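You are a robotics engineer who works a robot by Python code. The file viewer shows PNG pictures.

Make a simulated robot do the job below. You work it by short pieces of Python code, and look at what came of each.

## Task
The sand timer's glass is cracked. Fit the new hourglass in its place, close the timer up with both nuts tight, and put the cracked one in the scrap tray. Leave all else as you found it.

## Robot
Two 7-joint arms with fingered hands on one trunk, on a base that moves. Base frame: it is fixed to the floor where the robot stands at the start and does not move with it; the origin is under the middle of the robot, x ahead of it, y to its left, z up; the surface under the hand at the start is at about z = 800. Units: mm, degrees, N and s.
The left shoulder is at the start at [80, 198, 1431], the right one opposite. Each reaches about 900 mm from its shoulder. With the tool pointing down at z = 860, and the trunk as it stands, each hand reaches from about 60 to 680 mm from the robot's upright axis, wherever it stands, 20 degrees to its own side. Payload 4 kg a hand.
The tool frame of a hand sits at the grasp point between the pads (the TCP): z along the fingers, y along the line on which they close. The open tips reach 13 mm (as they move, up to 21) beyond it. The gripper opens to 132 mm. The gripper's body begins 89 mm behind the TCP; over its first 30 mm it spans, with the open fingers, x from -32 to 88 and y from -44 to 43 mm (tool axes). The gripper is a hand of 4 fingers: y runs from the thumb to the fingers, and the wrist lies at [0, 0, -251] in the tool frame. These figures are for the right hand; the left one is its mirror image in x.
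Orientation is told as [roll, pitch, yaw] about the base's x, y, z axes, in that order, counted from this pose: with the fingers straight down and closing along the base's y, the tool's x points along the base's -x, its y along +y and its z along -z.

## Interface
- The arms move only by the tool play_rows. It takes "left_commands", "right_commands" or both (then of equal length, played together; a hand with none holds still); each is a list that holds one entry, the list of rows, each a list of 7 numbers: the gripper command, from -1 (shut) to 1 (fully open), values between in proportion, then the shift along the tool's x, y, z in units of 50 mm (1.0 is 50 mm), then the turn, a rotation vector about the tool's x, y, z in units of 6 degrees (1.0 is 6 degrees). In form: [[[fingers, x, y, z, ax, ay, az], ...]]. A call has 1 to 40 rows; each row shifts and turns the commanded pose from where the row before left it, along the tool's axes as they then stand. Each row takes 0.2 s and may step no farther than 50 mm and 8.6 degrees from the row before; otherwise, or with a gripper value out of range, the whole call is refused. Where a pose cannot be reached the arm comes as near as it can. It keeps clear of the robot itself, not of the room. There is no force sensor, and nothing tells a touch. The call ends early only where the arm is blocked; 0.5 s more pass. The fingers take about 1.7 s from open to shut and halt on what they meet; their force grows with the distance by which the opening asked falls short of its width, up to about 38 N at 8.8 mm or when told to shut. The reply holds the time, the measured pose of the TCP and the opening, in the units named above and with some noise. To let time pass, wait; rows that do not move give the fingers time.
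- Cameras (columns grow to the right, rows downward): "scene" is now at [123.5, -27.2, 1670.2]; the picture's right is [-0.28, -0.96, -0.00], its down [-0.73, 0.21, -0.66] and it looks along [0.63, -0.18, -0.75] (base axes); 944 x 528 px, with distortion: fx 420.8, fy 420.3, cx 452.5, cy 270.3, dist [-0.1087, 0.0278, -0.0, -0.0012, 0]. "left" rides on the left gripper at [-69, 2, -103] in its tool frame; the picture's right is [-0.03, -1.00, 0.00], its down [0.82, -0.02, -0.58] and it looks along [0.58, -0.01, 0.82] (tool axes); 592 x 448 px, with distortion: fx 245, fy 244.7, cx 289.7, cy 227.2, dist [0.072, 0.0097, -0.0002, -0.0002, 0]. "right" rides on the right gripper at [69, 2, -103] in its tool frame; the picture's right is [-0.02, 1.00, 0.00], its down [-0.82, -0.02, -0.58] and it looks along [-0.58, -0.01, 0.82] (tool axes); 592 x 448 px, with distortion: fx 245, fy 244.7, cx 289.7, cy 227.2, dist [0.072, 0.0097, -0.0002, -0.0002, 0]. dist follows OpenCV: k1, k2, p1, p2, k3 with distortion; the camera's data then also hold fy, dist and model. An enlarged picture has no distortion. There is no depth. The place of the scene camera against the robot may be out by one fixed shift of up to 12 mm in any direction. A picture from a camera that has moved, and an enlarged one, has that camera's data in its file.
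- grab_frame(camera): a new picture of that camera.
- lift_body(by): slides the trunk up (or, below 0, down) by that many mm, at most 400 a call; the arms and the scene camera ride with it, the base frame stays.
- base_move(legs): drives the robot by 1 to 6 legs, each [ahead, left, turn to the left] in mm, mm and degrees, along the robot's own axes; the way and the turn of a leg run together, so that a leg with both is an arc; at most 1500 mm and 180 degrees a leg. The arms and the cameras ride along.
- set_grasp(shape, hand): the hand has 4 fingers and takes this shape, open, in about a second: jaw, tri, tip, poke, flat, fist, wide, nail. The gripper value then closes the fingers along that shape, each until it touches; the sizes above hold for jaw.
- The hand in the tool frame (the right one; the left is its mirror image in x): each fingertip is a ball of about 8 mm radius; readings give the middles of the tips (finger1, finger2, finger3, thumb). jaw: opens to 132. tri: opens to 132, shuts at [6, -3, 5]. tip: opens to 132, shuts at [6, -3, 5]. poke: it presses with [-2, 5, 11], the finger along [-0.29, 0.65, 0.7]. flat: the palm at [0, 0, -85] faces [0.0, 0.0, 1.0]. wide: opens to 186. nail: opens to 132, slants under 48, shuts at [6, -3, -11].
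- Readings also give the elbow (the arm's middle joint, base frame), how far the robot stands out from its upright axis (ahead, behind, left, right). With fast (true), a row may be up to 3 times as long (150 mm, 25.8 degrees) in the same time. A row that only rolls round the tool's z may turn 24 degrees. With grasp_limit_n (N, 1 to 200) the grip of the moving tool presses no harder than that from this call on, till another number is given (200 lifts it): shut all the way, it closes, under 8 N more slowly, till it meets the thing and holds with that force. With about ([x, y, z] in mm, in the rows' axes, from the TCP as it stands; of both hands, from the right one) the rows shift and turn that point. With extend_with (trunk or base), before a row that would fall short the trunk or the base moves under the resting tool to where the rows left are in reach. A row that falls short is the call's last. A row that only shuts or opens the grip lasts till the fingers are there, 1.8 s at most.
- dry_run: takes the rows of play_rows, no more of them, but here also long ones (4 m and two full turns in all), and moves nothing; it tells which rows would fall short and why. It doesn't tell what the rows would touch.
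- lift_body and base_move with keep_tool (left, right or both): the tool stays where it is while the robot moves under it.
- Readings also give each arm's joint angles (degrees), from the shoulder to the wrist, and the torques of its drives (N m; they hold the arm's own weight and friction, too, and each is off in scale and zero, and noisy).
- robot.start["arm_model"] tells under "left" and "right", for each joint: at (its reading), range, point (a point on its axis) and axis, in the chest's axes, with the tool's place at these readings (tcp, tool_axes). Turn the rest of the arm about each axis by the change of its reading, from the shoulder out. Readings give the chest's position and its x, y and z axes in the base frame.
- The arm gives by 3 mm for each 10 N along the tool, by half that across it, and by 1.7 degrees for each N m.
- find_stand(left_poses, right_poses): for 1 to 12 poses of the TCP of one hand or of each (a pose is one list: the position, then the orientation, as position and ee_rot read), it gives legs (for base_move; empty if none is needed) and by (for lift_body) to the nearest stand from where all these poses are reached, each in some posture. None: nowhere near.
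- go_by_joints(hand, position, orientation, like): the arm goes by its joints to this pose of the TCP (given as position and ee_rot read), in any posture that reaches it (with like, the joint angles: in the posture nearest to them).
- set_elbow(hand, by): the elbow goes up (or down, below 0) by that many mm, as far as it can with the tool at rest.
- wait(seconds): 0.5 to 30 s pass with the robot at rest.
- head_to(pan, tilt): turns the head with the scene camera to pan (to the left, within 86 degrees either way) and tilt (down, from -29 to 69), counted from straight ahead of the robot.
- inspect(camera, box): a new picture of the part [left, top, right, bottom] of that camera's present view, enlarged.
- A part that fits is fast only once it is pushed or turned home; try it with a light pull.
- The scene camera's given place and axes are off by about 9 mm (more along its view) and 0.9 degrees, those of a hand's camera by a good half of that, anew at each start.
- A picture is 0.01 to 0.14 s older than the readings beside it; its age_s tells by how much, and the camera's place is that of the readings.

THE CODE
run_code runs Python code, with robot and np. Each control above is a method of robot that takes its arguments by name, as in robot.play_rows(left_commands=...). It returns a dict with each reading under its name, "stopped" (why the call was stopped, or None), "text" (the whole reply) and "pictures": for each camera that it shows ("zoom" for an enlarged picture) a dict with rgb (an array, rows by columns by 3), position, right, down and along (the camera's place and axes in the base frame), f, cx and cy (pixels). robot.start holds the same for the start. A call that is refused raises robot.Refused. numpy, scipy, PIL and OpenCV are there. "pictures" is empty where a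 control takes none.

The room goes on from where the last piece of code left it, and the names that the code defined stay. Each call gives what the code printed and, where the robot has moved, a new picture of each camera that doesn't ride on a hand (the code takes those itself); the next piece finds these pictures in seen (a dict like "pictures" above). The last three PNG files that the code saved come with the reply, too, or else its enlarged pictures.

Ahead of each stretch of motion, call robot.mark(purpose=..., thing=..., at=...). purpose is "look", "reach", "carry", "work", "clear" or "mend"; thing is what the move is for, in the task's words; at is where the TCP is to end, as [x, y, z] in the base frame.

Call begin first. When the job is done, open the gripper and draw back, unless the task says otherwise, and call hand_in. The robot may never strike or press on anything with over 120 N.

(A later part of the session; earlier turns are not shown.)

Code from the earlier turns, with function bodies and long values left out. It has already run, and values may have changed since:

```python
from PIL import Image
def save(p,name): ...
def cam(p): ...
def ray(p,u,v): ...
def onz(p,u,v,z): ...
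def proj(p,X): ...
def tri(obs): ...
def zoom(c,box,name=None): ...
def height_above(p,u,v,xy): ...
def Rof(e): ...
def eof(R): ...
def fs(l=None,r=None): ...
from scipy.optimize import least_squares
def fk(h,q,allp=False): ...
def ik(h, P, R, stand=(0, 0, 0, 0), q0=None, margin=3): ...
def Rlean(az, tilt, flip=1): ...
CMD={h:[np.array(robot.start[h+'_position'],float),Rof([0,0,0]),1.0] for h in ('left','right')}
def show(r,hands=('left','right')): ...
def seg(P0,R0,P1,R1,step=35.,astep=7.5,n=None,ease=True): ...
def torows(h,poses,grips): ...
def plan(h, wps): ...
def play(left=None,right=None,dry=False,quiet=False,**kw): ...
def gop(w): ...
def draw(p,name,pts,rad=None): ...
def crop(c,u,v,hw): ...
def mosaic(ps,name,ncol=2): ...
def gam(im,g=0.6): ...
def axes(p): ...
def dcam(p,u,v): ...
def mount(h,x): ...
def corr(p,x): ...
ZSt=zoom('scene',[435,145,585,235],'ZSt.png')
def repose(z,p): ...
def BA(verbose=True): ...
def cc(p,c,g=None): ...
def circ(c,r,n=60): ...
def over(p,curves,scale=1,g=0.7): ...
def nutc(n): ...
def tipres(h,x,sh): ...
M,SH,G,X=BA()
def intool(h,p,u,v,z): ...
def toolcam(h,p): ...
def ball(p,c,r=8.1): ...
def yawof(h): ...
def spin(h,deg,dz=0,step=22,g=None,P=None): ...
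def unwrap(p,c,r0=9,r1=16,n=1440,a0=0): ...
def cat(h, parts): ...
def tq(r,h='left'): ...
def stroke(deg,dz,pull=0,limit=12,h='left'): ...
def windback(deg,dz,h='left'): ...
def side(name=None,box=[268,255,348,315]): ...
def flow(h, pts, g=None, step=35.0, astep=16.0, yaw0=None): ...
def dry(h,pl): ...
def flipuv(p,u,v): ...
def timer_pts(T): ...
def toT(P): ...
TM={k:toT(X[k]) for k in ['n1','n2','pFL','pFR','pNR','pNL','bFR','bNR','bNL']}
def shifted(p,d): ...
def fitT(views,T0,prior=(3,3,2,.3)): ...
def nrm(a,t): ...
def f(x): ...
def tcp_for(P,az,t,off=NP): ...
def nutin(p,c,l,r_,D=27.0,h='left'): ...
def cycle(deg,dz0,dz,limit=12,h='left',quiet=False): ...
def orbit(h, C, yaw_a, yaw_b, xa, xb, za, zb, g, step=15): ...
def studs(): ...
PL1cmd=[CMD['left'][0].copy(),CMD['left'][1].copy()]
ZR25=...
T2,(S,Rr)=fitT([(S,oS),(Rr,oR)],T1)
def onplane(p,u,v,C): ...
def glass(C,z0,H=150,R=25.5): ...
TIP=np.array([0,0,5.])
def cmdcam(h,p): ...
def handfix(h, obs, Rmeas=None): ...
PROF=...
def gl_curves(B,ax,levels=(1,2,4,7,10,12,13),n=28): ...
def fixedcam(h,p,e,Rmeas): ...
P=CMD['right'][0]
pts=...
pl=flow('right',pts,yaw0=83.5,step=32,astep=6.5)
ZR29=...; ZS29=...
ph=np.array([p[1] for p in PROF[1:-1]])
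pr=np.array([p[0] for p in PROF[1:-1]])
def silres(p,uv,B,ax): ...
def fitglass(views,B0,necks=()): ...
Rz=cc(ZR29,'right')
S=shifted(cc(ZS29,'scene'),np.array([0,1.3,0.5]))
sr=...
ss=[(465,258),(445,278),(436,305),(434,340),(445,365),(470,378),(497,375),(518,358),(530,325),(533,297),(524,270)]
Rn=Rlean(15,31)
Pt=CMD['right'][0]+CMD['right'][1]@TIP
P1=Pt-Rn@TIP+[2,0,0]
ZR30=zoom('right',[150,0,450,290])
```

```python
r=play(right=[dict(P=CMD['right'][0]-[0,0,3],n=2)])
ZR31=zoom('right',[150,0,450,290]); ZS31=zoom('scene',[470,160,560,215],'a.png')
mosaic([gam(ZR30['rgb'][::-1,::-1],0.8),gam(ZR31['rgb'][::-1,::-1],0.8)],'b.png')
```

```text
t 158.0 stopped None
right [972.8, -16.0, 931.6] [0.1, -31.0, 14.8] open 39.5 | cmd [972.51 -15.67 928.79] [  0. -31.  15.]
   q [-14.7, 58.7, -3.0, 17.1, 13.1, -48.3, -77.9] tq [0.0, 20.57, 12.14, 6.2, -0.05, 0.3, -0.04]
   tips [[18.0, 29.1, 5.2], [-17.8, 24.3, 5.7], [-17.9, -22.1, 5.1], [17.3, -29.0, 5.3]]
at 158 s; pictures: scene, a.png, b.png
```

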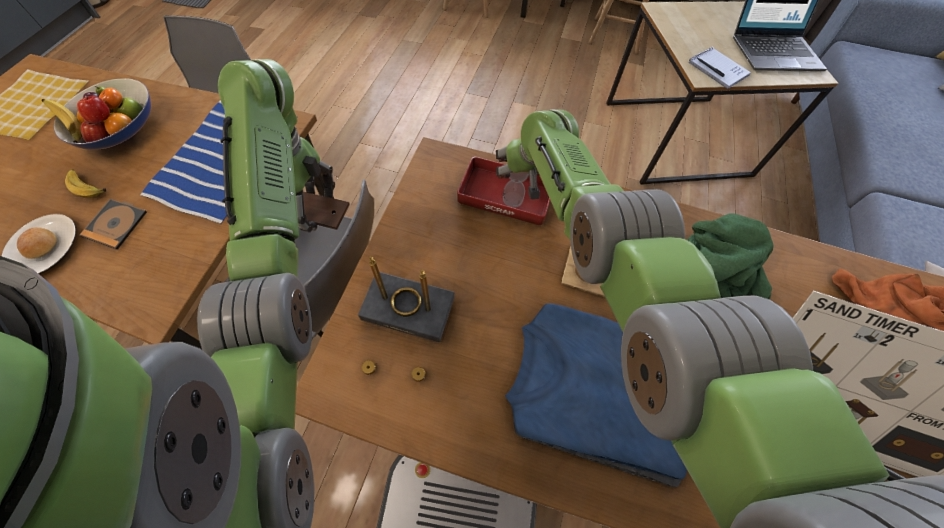

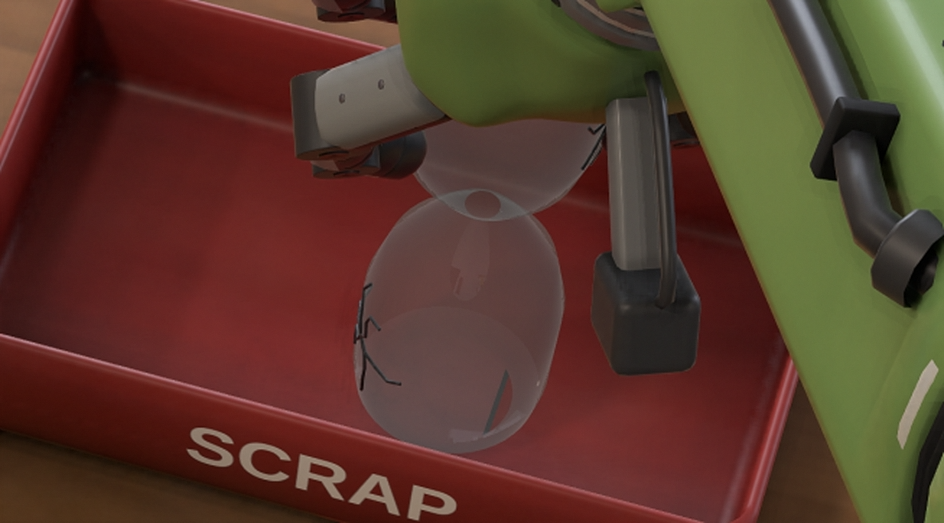

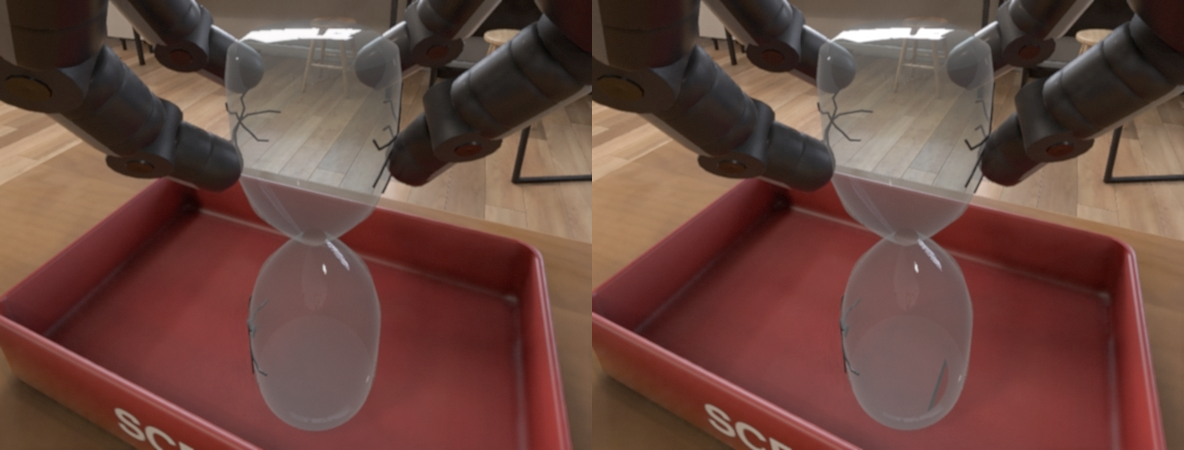

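```python
robot.mark(purpose='clear',thing='cracked hourglass',at=[935,-26,1000])
r=play(right=[dict(g=gop(56),n=1),dict(g=gop(80),n=1)],quiet=True)
a=zoom('right',[150,0,450,290]); Image.fromarray(gam(a['rgb'][::-1,::-1],0.8)).save('b.png')
P=CMD['right'][0]
pl=flow('right',[(P[0]-22,P[1]-6,P[2]+55,15,31),(885,-85,1025,22,18),(804,-208,1005,40,0)],yaw0=15,step=32,astep=6.5)
pl0=(pl[0][:3],pl[1][:3])
if dry('right',pl):
    robot.mark(purpose='reach',thing='new hourglass',at=[804,-208,941])
    r=play(right=pl); print(r['chest position'])
    ZR32=zoom('right',[170,40,410,280]); Image.fromarray(gam(ZR32['rgb'],0.8)).save('c.png'); ZS32=zoom('scene',[440,140,660,305],'a.png')
```

```text
11 every row is in reach
t 163.5 stopped None
right [803.3, -207.9, 1008.6] [0.0, 0.2, 39.9] open 80.1 | cmd [ 804. -208. 1005.] [ 0.  0. 40.]
   q [1.1, 16.8, 47.8, 37.3, 45.4, -127.6, -85.4] tq [0.59, 14.83, 13.11, 6.57, -0.04, -0.14, -0.08]
   tips [[18.3, 47.7, 4.9], [-17.8, 48.3, 5.1], [-17.7, -48.1, 4.5], [17.9, -48.0, 4.7]]
[204.8, -0.0, 1433.2]
at 163 s; pictures: scene, b.png, c.png, a.png
```

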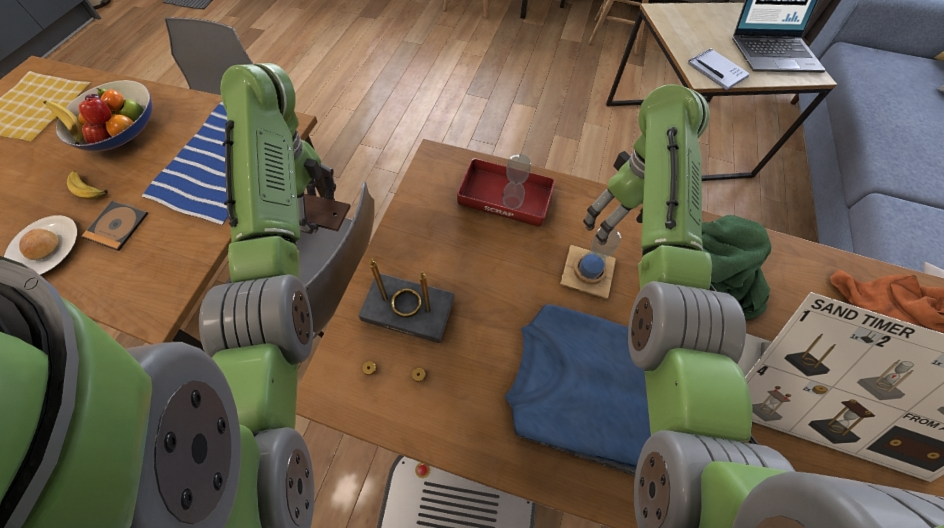

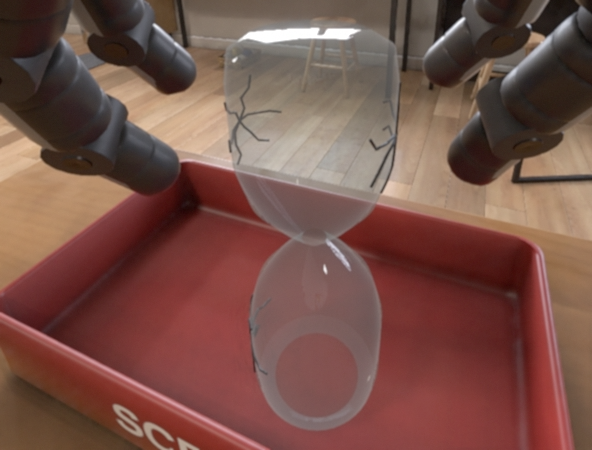

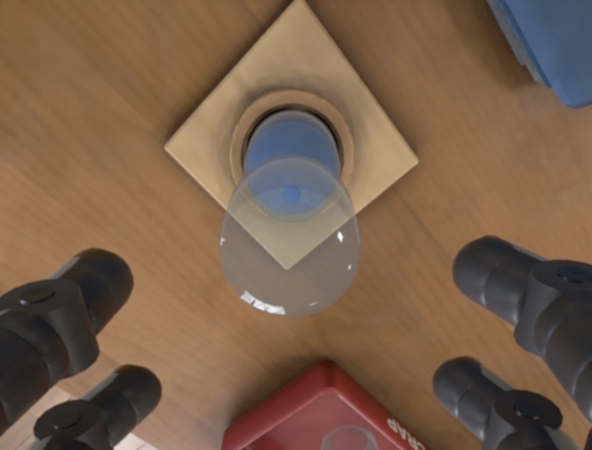

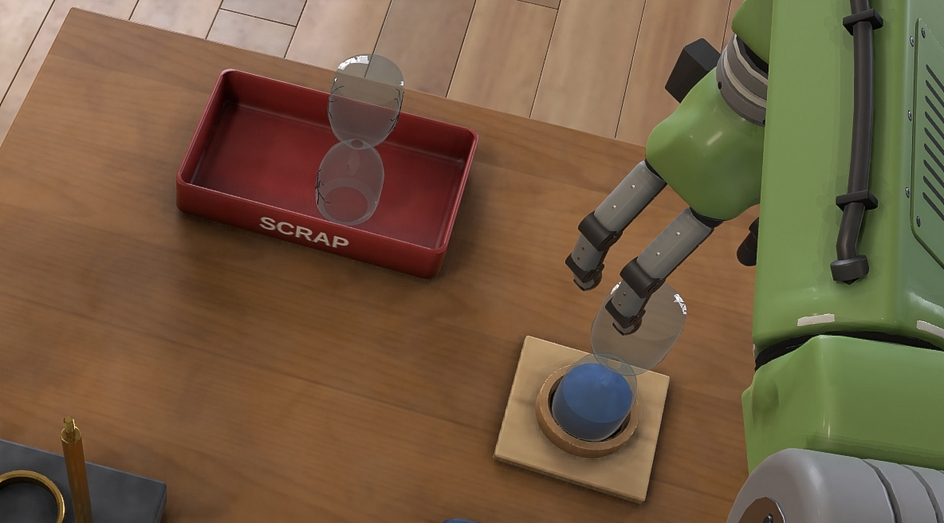

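```python
Rz=cc(ZR32,'right'); S=shifted(cc(ZS32,'scene'),np.array([0,1.3,0.5]))
for a_,b_,k in (((165,147),(645,499),'sNR'),((418,161),(494,455),'sNL'),((287,268),(526,336),'sFL')): print(k,X[k],tri([(Rz,*a_),(S,*b_)]),onz(Rz,*a_,805))
sr=[(220,255),(226,280),(245,301),(270,313),(295,316),(320,311),(345,294),(358,268),(359,240),(352,200),(228,205),(222,230),(262,120),(291,110),(320,120),(245,150),(338,150)]
ss=[(592,338),(600,312),(688,312),(680,335),(660,360),(553,400),(560,425),(585,440),(615,433),(632,412)]
B,ax=fitglass([(Rz,sr)],[804,-209,805],[(Rz,(291,193))])
B,ax=fitglass([(Rz,sr),(S,ss)],[804,-209,805],[(Rz,(291,193)),(S,(622,366))])
print('cam',Rz['position'],cmdcam('right',ZR32)['position'])
Image.fromarray(over(Rz,gl_curves(B,ax))).save('a.png')
```

```text
sNR [ 741.98 -254.09  802.29] (array([ 894.65, -308.72,  571.07]), [34.92, 34.92]) [ 847.45 -271.97  805.  ]
sNL [ 760.57 -145.86  802.42] (array([ 759.31, -145.55,  806.49]), [0.73, 0.73]) [ 758.85 -145.59  805.  ]
sFL [ 868.39 -165.04  802.39] (array([ 866.74, -164.48,  804.11]), [1.01, 1.01]) [ 865.43 -165.29  805.  ]
bottom [ 803.75 -209.    804.51] tilt deg (top toward x,y) [0.16 0.32] rms 0.9932593494376059
bottom [ 804.78 -210.09  807.77] tilt deg (top toward x,y) [-0.89  0.45] rms 1.8150659429154667
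cam [ 747.48 -250.36 1109.62] [ 748.44 -250.99 1105.22]
at 163 s; pictures: a.png
```

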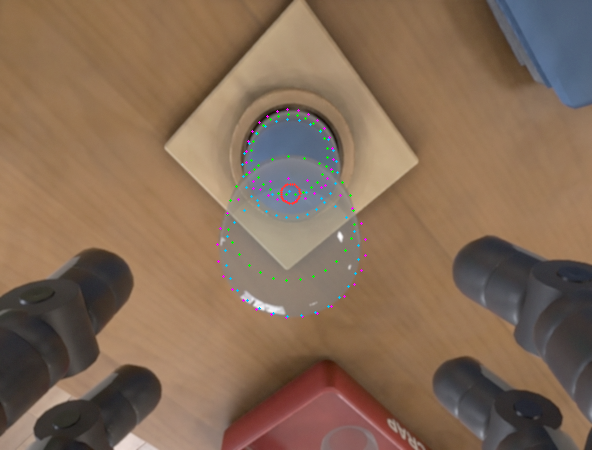

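```python
P=np.array([804.7,-209.6,936.5])
r=play(right=[dict(P=P+[0,0,14],n=2,g=gop(70)),dict(P=P,n=2,g=gop(62))])
ZR33=zoom('right',[170,70,410,310]); Image.fromarray(gam(ZR33['rgb'],0.8)).save('c.png')
Rc=cmdcam('right',ZR33)
Image.fromarray(over(Rc,gl_curves([804.7,-209.6,800.1],[0,0,1]))).save('a.png')
```

```text
t 165.5 stopped None
right [804.8, -211.4, 939.7] [0.0, 0.2, 39.9] open 62.3 | cmd [ 804.7 -209.6  936.5] [ 0.  0. 40.]
   q [1.3, 19.7, 36.5, 37.1, 37.7, -114.3, -93.3] tq [-0.19, 15.26, 12.68, 6.63, -0.1, -0.11, -0.08]
   tips [[18.3, 39.1, 5.4], [-18.3, 38.8, 4.8], [-17.6, -39.0, 4.0], [18.1, -39.0, 5.0]]
at 165 s; pictures: scene, c.png, a.png
```

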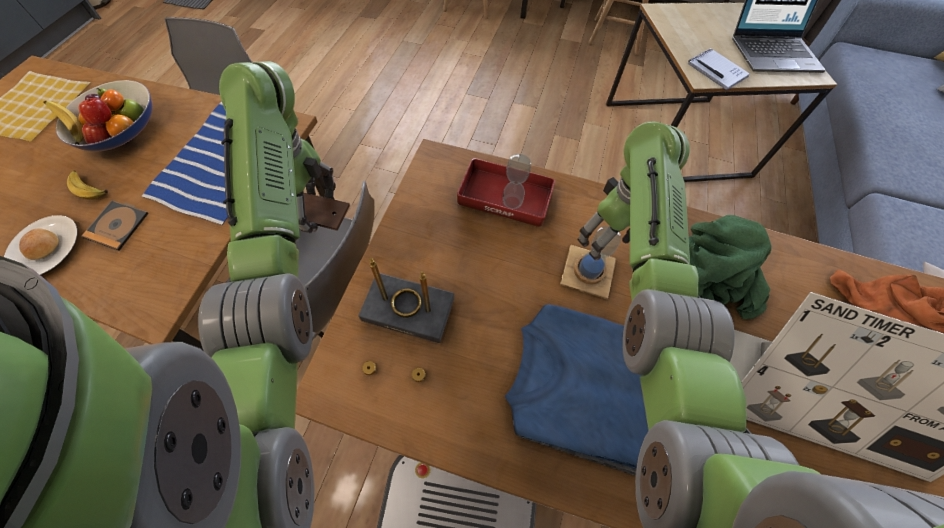

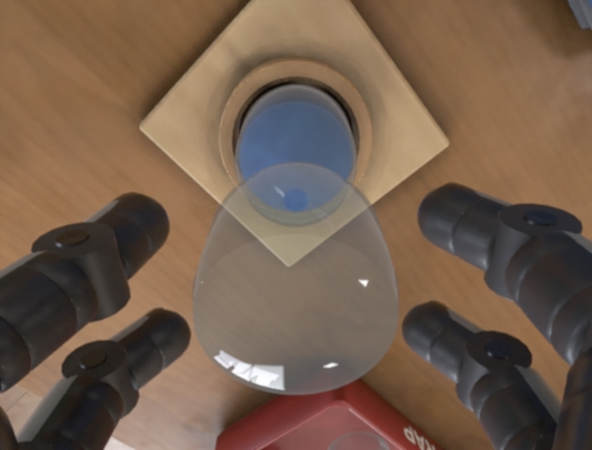

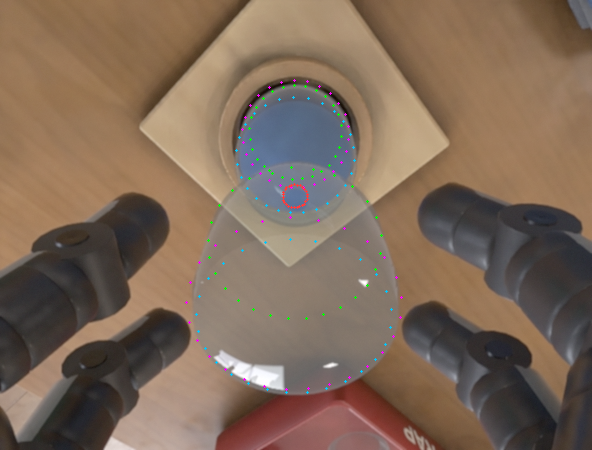

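```python
r=play(right=[dict(g=-1,n=1)],grasp_limit_n=10)
a=zoom('right',[170,70,410,310])
robot.mark(purpose='carry',thing='new hourglass',at=[643,179,962])
P=CMD['right'][0].copy()
r=play(right=[dict(P=P+[0,0,16],n=3),dict(P=P+[0,0,50],n=2)])
ZR34=zoom('right',[170,70,410,310]); mosaic([gam(a['rgb'],0.8),gam(ZR34['rgb'],0.8)],'a.png'); ZS34=zoom('scene',[530,190,680,305],'b.png')
```

```text
t 167.0 stopped None
right [804.8, -211.4, 939.9] [0.0, 0.2, 39.8] open 34.3 | cmd [ 804.7 -209.6  936.5] [ 0.  0. 40.]
   q [1.3, 19.6, 36.6, 37.1, 37.7, -114.3, -93.3] tq [0.01, 15.58, 12.13, 6.37, -0.06, -0.01, -0.07]
   tips [[17.5, 26.9, 5.8], [-18.3, 26.0, 6.2], [-18.3, -24.9, 5.9], [18.5, -26.4, 4.9]]
t 168.5 stopped None
right [802.3, -209.7, 989.9] [-0.1, 0.2, 39.8] open 34.5 | cmd [ 804.7 -209.6  986.5] [ 0.  0. 40.]
   q [1.3, 16.9, 45.4, 37.5, 43.2, -124.1, -87.8] tq [0.03, 16.28, 13.28, 6.83, -0.01, -0.03, -0.13]
   tips [[18.7, 24.4, 5.6], [-18.8, 24.0, 4.3], [-18.3, -24.1, 4.7], [18.5, -23.9, 4.6]]
at 168 s; pictures: scene, a.png, b.png
```

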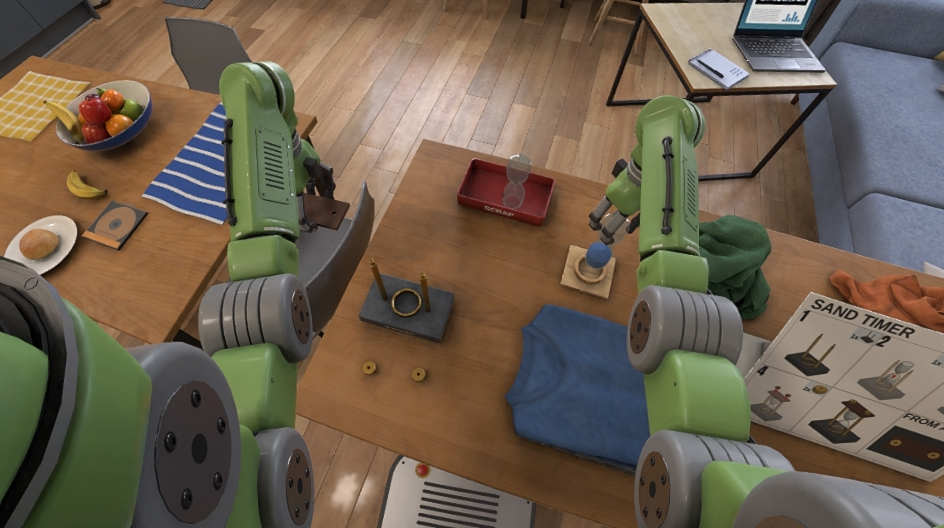

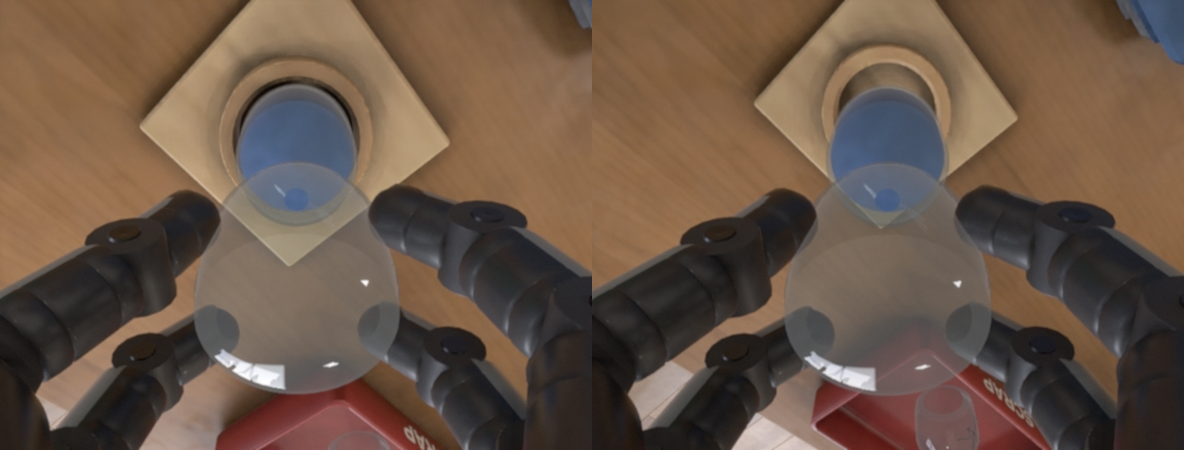

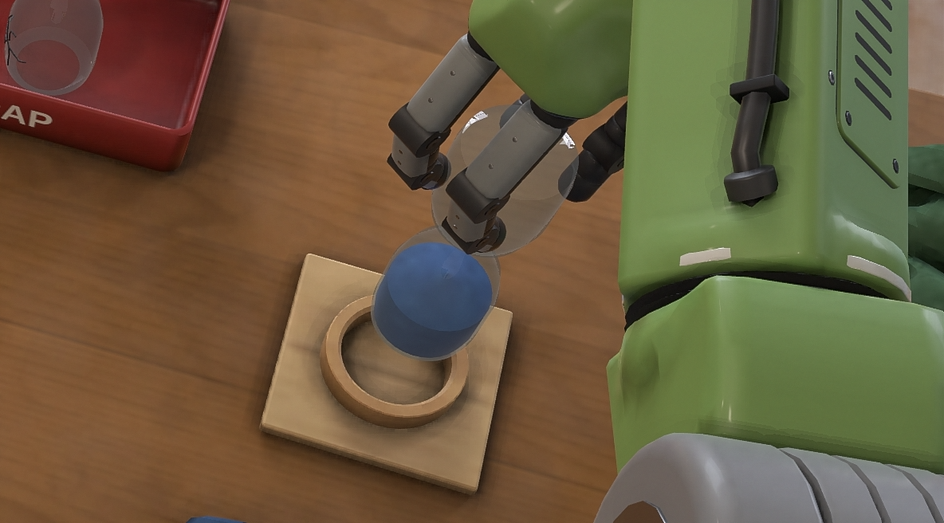

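```python
pts=[(795,-90,1015,52),(755,110,1026,76),(712,170,1026,83.5),(655,178,1024,83.5),(642.6,179.6,1012,83.5),(642.6,179.6,985,83.5)]
pl=flow('right',pts,yaw0=40,step=33,astep=7)
for p,R in pl[0]: print(p,end=' ')
if dry('right',pl):
    r=play(right=pl); print(r['chest position'],r['left_position'])
    ZR35=zoom('right',[200,50,400,230]); Image.fromarray(gam(ZR35['rgb'],0.7)).save('c.png'); ZS35=zoom('scene',[350,260,470,345],'a.png')
```

```text
[ 804.03 -194.22  991.23] [ 802.07 -163.43 1000.3 ] [ 799.43 -132.57 1008.08] [ 796.28 -101.65 1013.66] [ 792.74  -70.46 1016.78] [ 788.59  -38.54 1019.41] [ 783.66   -6.31 1021.7 ] [ 777.79   25.73 1023.57] [ 770.81   57.07 1024.96] [ 762.57   87.22 1025.79] [ 752.72  115.93 1026.  ] [ 736.54  147.28 1026.  ] [ 714.71  168.96 1026.  ] [ 683.71  174.94 1025.56] [ 653.36  178.22 1023.65] [ 642.6   179.6  1002.84] [642.6 179.6 985. ] 17 every row is in reach
t 173.1 stopped None
right [641.7, 179.1, 987.3] [0.1, 0.1, 83.5] open 34.0 | cmd [642.6 179.6 985. ] [ 0.   0.  83.5]
   q [-46.2, 15.7, 48.7, 35.2, 43.0, -123.5, -84.4] tq [-0.29, 15.59, 14.16, 7.1, -0.05, -0.14, 0.02]
   tips [[18.7, 24.4, 5.6], [-18.8, 24.0, 4.3], [-18.3, -24.1, 4.7], [18.5, -23.9, 4.6]]
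[203.4, 1.2, 1427.6] [714.7, 350.6, 1042.0]
at 173 s; pictures: scene, c.png, a.png
```

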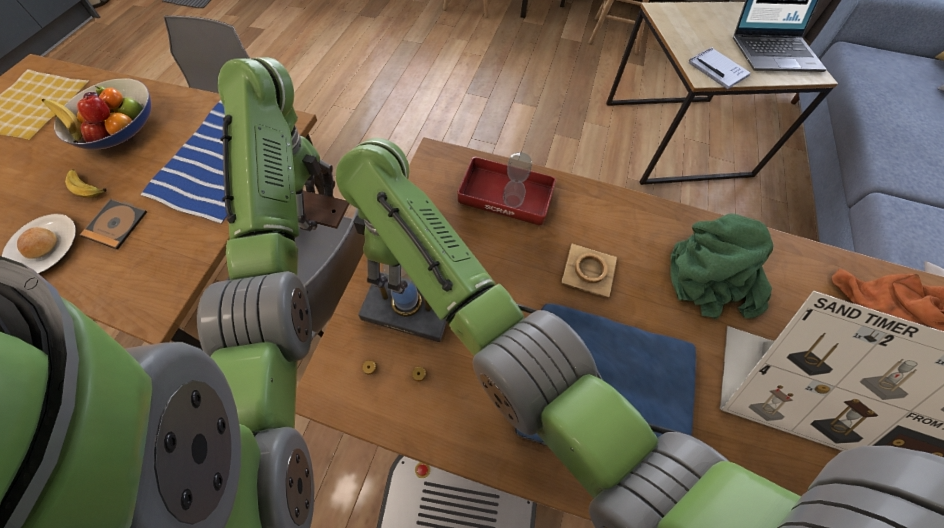

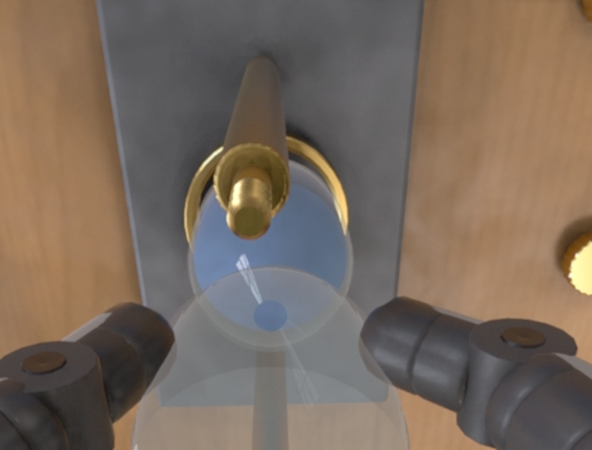

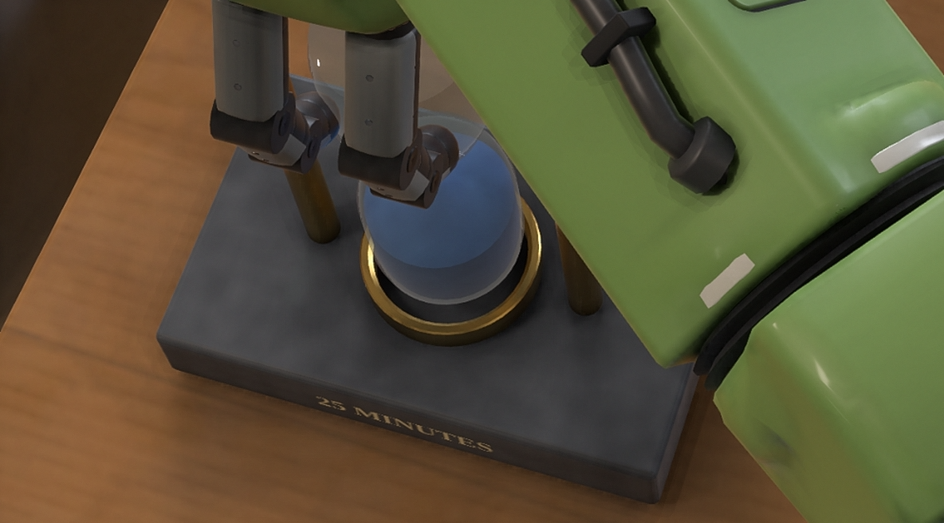

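```python
w=timer_pts(T2); RC=np.array([T2[0],T2[1],840.7])
def anchor(p,pts,ring,Rr=31.5,prior=2.):
    def f(d):
        q=shifted(p,d); out=list(d/prior)
        for Q,uv in pts: out+=list((proj(q,Q)-uv)/2)
        for uv in ring: out.append((np.linalg.norm(onz(q,*uv,RC[2])-RC)-Rr)/0.4)
        return out
    s=least_squares(f,np.zeros(3)); print('shift',s.x,np.round(s.fun[3:],1)); return shifted(p,s.x)
Rz=anchor(cc(ZR35,'right'),[(w(TM['t2']),(250,222)),(w(TM['bFL']),(160,406)),(w(TM['bNL']),(387,403))],[(185,215),(188,190),(200,165),(218,148),(290,138),(315,149),(337,175),(347,205),(347,228)])
S=anchor(cc(ZS35,'scene'),[(w(TM['bNL']),(157,340)),(w(TM['bNR']),(658,481))],[(360,255),(366,285),(385,313),(415,332),(450,336),(490,326),(520,302),(538,270),(541,240),(533,212)])
sr=[(189,262),(192,232),(203,200),(352,255),(346,222),(333,192),(318,172),(300,162),(134,440),(140,405),(409,440),(400,400)]
ss=[(358,185),(361,220),(372,255),(390,285),(415,300),(445,304),(475,298),(503,278),(520,248),(523,220),(519,190)]
B,ax=fitglass([(Rz,sr),(S,ss)],[642.6,179,851],[(Rz,(270,316))]); print(B-RC)
print('cam',Rz['position'],cmdcam('right',ZR35)['position'])
mosaic([over(Rz,gl_curves(B,ax)+[circ(RC,31.5)]),over(S,gl_curves(B,ax)+[circ(RC,31.5)])[:450,150:742]],'a.png')
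```

```text
shift [-0.85 -0.32 -0.02] [-0.1 -1.9 -0.   1.6 -1.   0.3 -1.1  0.2  1.2  0.9 -0.4  1.   0.2 -0.2
 -0.6]
shift [-0.93  0.92  1.11] [-1.1 -2.3 -2.  -2.1 -0.9 -1.4 -0.9  0.3 -0.5 -0.4 -1.4 -1.3 -1.2 -0.7]
bottom [640.68 177.39 856.32] tilt deg (top toward x,y) [0.15 0.44] rms 0.7016732217667583
[-1.96 -1.49 15.62]
cam [ 631.13  107.3  1088.4 ] [ 631.89  110.18 1085.22]
at 173 s; pictures: a.png
```

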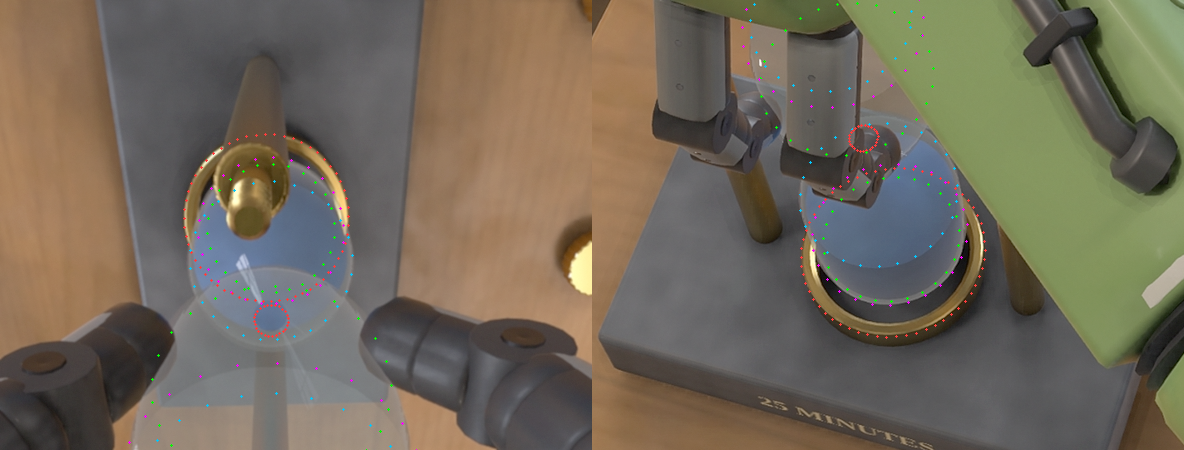

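```python
P=CMD['right'][0]+[1.7,1.6,-10]
r=play(right=[dict(P=P,n=2)])
ZR36=zoom('right',[225,75,345,165]); ZS36=zoom('scene',[370,275,445,330])
mosaic([gam(ZR36['rgb'],0.7),gam(ZS36['rgb'],0.7)],'a.png')
```

```text
t 174.9 stopped None
right [643.8, 179.7, 979.0] [0.1, 0.1, 83.5] open 34.0 | cmd [644.3 181.2 975. ] [ 0.   0.  83.5]
   q [-46.3, 16.6, 46.6, 34.9, 41.8, -121.4, -85.6] tq [0.1, 16.64, 13.31, 6.85, -0.07, -0.03, -0.04]
   tips [[18.7, 24.4, 5.6], [-18.8, 24.0, 4.3], [-18.3, -24.1, 4.7], [18.5, -23.9, 4.6]]
at 175 s; pictures: scene, a.png
```

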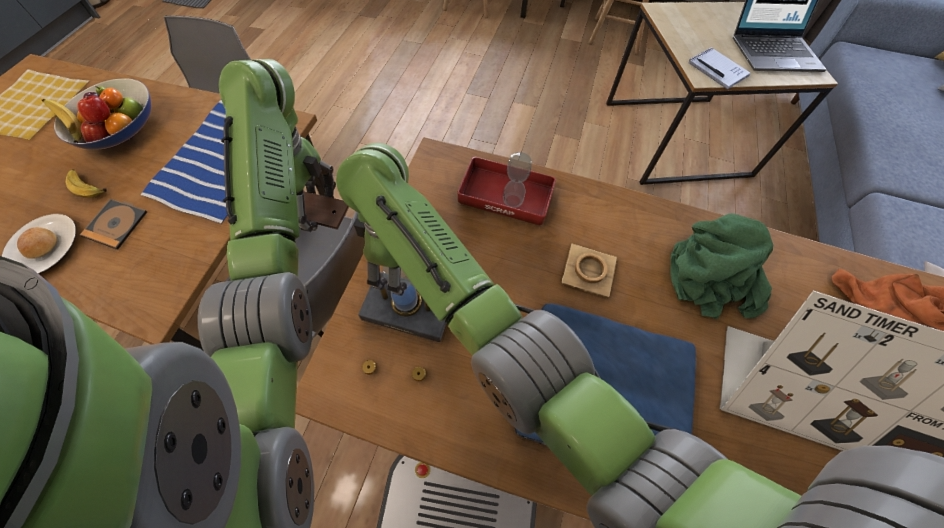

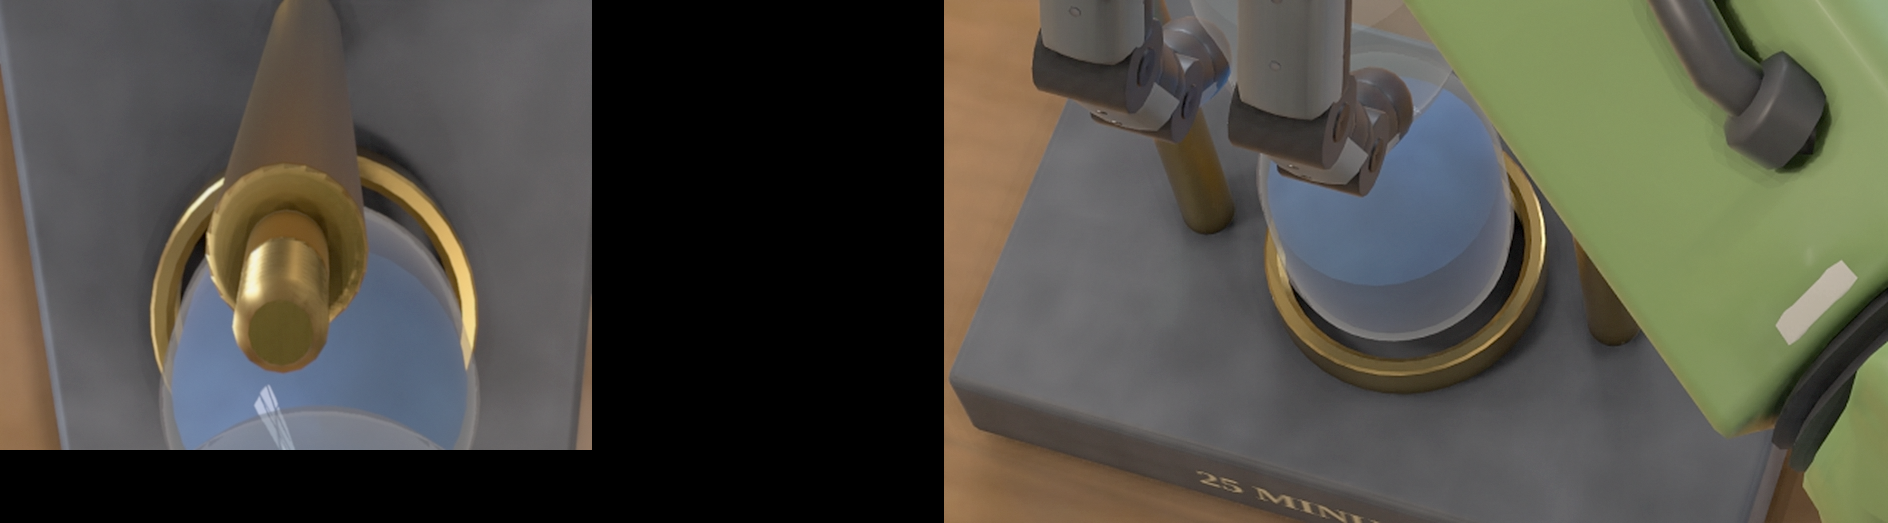

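```python
Rz=anchor(cc(ZR36,'right'),[(w(TM['t2']),(280,336))],[(150,320),(153,270),(172,225),(200,190),(222,177),(360,155),(400,172),(440,210),(468,255),(478,305),(476,350),(155,355)])
o=lambda L:[(u-944,v) for u,v in L]
S=anchor(cc(ZS36,'scene'),[(w(TM['bNL']),(950-944,378))],o([(1265,265),(1275,305),(1305,345),(1350,370),(1395,376),(1445,368),(1495,340),(1530,295),(1546,240),(1540,195),(1518,160)]))
sr=[(160,400),(165,360),(180,305),(200,270),(479,400),(473,355),(460,300),(440,258),(410,228),(370,207)]
ss=o([(1259,185),(1266,230),(1285,282),(1315,317),(1355,336),(1395,341),(1440,332),(1478,308),(1505,265),(1514,215),(1508,160)])
def fitB(views,B0,ax=np.array([0.002,0.006,1.])):
    B0=np.array(B0,float); ax=ax/np.linalg.norm(ax)
    f=lambda x:[silres(p,uv,B0+x-10,ax)/0.6 for p,pts in views for uv in pts]
    s=least_squares(f,np.full(3,10.),diff_step=1e-2,jac='3-point'); print(np.round(s.fun*.6,1)); return B0+s.x-10
B=fitB([(Rz,sr),(S,ss)],[642.6,179,845]); print(B-RC)
```

```text
shift [-0.06 -0.8  -3.03] [ 0.  -1.4 -1.3  0.6  1.2  1.7  0.4  0.8  1.1 -0.   0.3 -0.6 -0.6 -1.8]
shift [-1.72  0.59  1.61] [-1.6 -2.  -1.  -0.2  0.5  0.6 -0.1 -0.4 -0.9 -1.7 -0.6  0.7  0.5]
[ 0.6  0.5  0.6 -0.3 -0.1 -0.   0.4  0.4  0.1 -0.1  0.   0.8  0.6  0.3
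  0.   0.1  0.2  0.2 -0.5 -0.1  1.1]
[-1.41  0.43  5.65]
at 175 s; pictures: none, as the robot has not moved
```

```python
P=CMD['right'][0]+[1.2,-0.3,0]
r=play(right=[dict(P=P-[0,0,2],n=1),dict(P=P-[0,0,12],n=3),dict(P=P-[0,0,15.5],n=2)])
ZR37=zoom('right',[225,75,345,165]); ZS37=zoom('scene',[370,275,445,330])
mosaic([gam(ZR37['rgb'],0.7),gam(ZS37['rgb'],0.7)[:450,200:792]],'a.png')
```

```text
t 176.6 stopped None
right [645.2, 181.6, 965.4] [0.1, 0.1, 83.5] open 33.4 | cmd [645.5 180.9 959.5] [ 0.   0.  83.5]
   q [-46.1, 18.0, 43.8, 34.5, 40.1, -118.4, -87.5] tq [0.21, 14.94, 11.57, 5.59, -0.05, 0.14, -0.08]
   tips [[18.7, 24.4, 5.6], [-18.8, 24.0, 4.3], [-18.3, -24.1, 4.7], [18.5, -23.9, 4.6]]
at 177 s; pictures: scene, a.png
```

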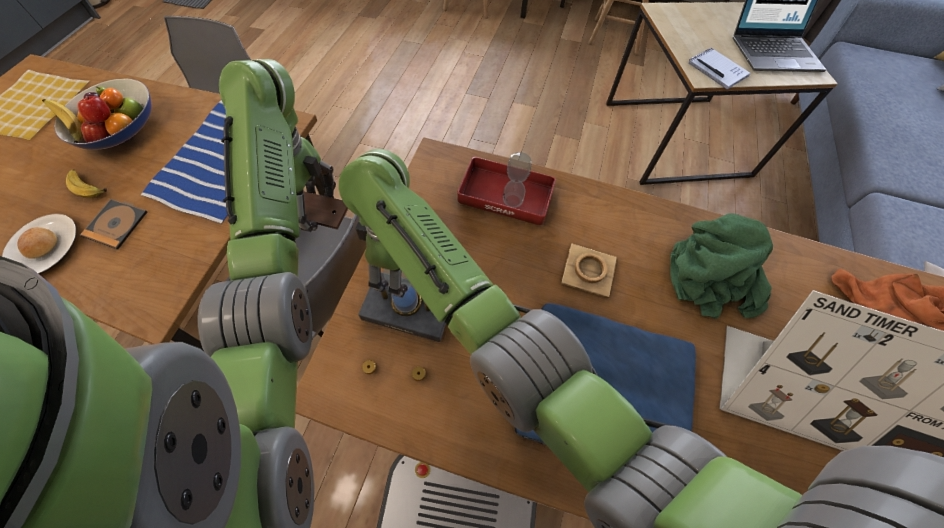

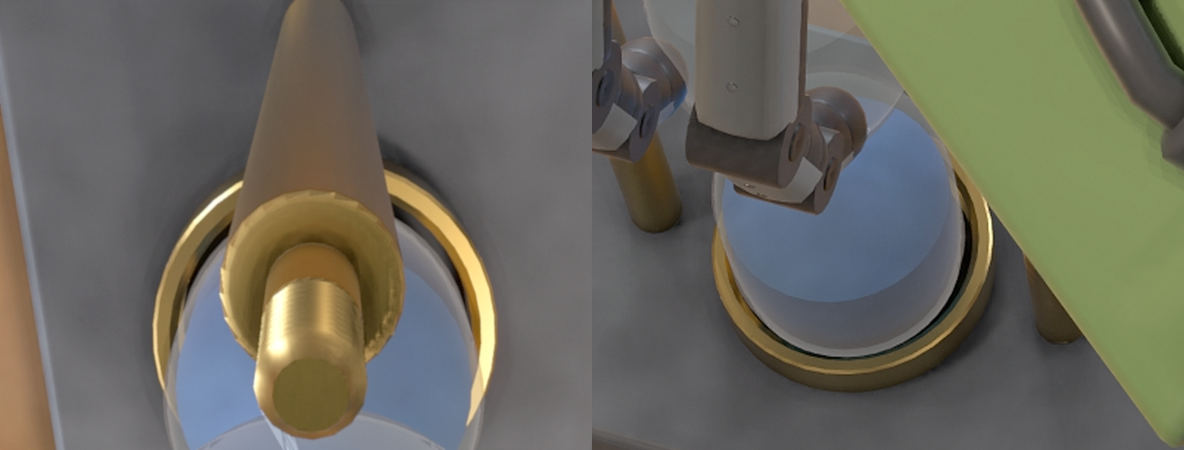

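```python
robot.mark(purpose='clear',thing='new hourglass',at=[615,-90,1010])
r=play(right=[dict(g=gop(50),n=1),dict(g=gop(76),n=1)],quiet=True)
P=CMD['right'][0].copy()
pl=flow('right',[(P[0],P[1],1022,83.5,0),(640,120,1042,83,6),(615,-90,1008,80,30)],yaw0=83.5,step=35,astep=7)
for p,R in pl[0]: print(p,end=' ')
if dry('right',pl):
    r=play(right=pl)
    ZS38=zoom('scene',[340,235,470,345],'a.png'); ZR38=zoom('right',[210,140,400,310]); Image.fromarray(gam(ZR38['rgb'][::-1,::-1],0.8)).save('b.png')
    ZR39=zoom('right',[268,230,348,290]); mosaic([gam(ZR25['rgb'][::-1,::-1],0.8),gam(ZR39['rgb'][::-1,::-1],0.8)],'c.png')
```

```text
[645.5  180.9  981.39] [ 645.5   180.9  1015.21] [ 644.42  168.42 1032.26] [ 640.77  127.88 1041.62] [ 637.38   94.38 1041.93] [ 633.85   61.41 1041.22] [ 630.1    28.23 1039.05] [ 626.12   -5.2  1034.58] [ 621.87  -38.89 1027.01] [ 617.36  -72.88 1015.49] [ 615.  -90. 1008.] 11 every row is in reach
t 181.3 stopped None
right [613.7, -89.6, 1010.1] [-0.1, -29.9, 79.9] open 76.2 | cmd [ 615.  -90. 1008.] [  0. -30.  80.]
   q [3.1, -40.4, 71.3, 77.3, 76.2, -127.8, -119.2] tq [-0.45, 4.64, 11.0, 6.47, 0.43, 0.28, -0.03]
   tips [[18.2, 46.3, 4.5], [-18.4, 45.9, 6.5], [-17.8, -45.7, 5.1], [19.1, -45.8, 4.8]]
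at 181 s; pictures: scene, a.png, b.png, c.png
```

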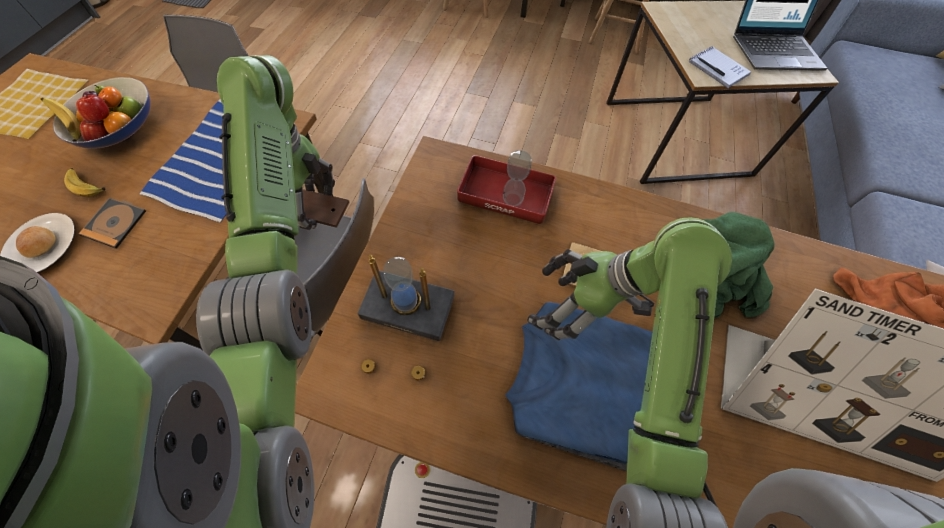

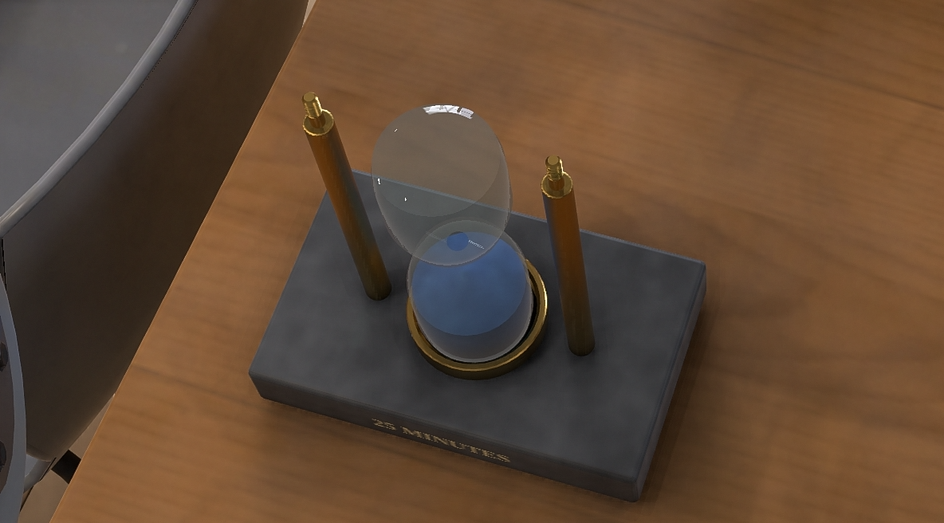

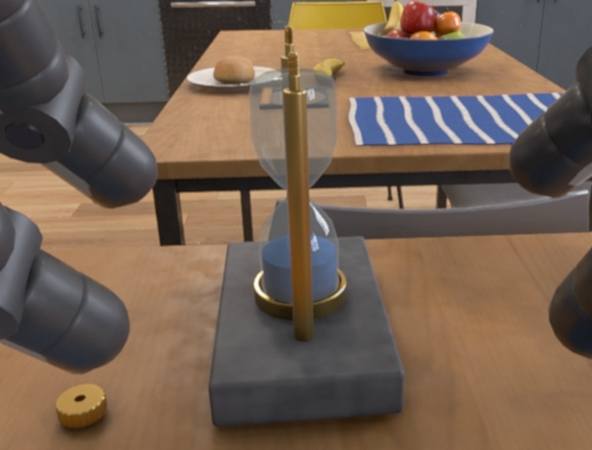

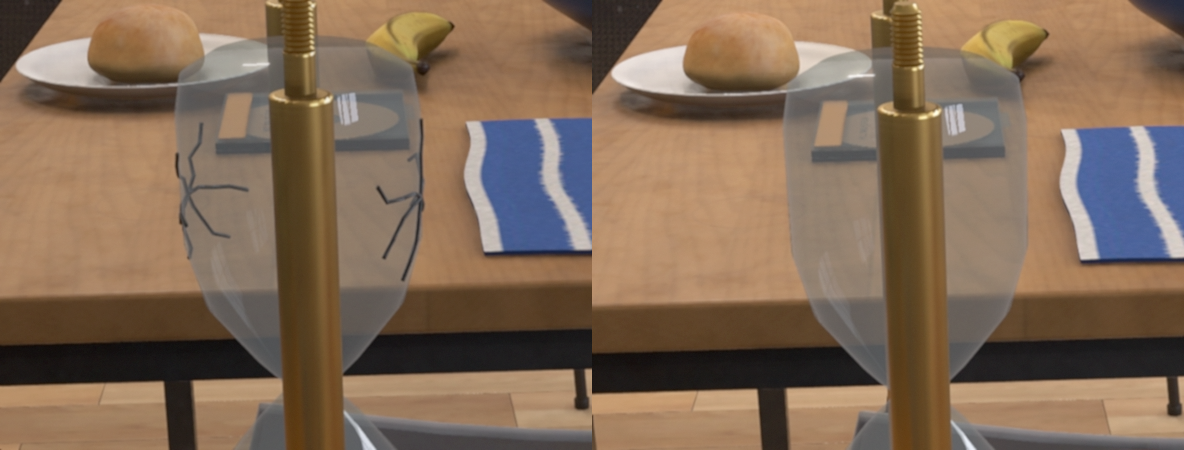

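```python
robot.mark(purpose='carry',thing='top plate',at=[642.5,177.8,989])
pl=flow('left',[(PL1cmd[0][0],PL1cmd[0][1],1030,83.2)],yaw0=83.2,step=32)
if dry('left',pl):
    r=play(left=pl); r=play(left=[dict(P=CMD['left'][0]-[0,0,14],n=2)])
    PL2=studs(); p3,i3=side(box=[266,255,346,315]); ZS40=zoom('scene',[370,235,460,300]); mosaic([PL2[0],PL2[1],i3,ZS40['rgb'][40:490,200:792]],'a.png')
```

```text
7 every row is in reach
t 183.0 stopped None
left [642.5, 175.9, 1033.7] [0.1, -0.5, 83.7] open 52.5 | cmd [ 642.54  177.8  1030.  ] [ 0.   0.  83.2]
   q [-3.6, -32.1, 83.6, 59.8, 121.6, 145.1, -60.7] tq [0.61, 7.11, 12.62, 6.64, 0.07, 0.06, 0.08]
   tips [[-18.0, 33.8, 5.2], [18.0, 34.0, 5.3], [17.9, -33.9, 4.7], [-17.6, -33.8, 5.1]]
t 183.9 stopped None
left [642.6, 176.7, 1018.9] [0.4, -0.3, 83.7] open 52.5 | cmd [ 642.54  177.8  1016.  ] [ 0.   0.  83.2]
   q [-3.4, -31.2, 80.3, 61.0, 123.6, 142.7, -59.0] tq [-0.13, 6.97, 12.3, 7.17, 0.07, -0.15, 0.21]
   tips [[-18.0, 33.8, 5.2], [18.0, 34.0, 5.3], [17.9, -33.9, 4.7], [-17.6, -33.8, 5.1]]
at 184 s; pictures: scene, a.png
```

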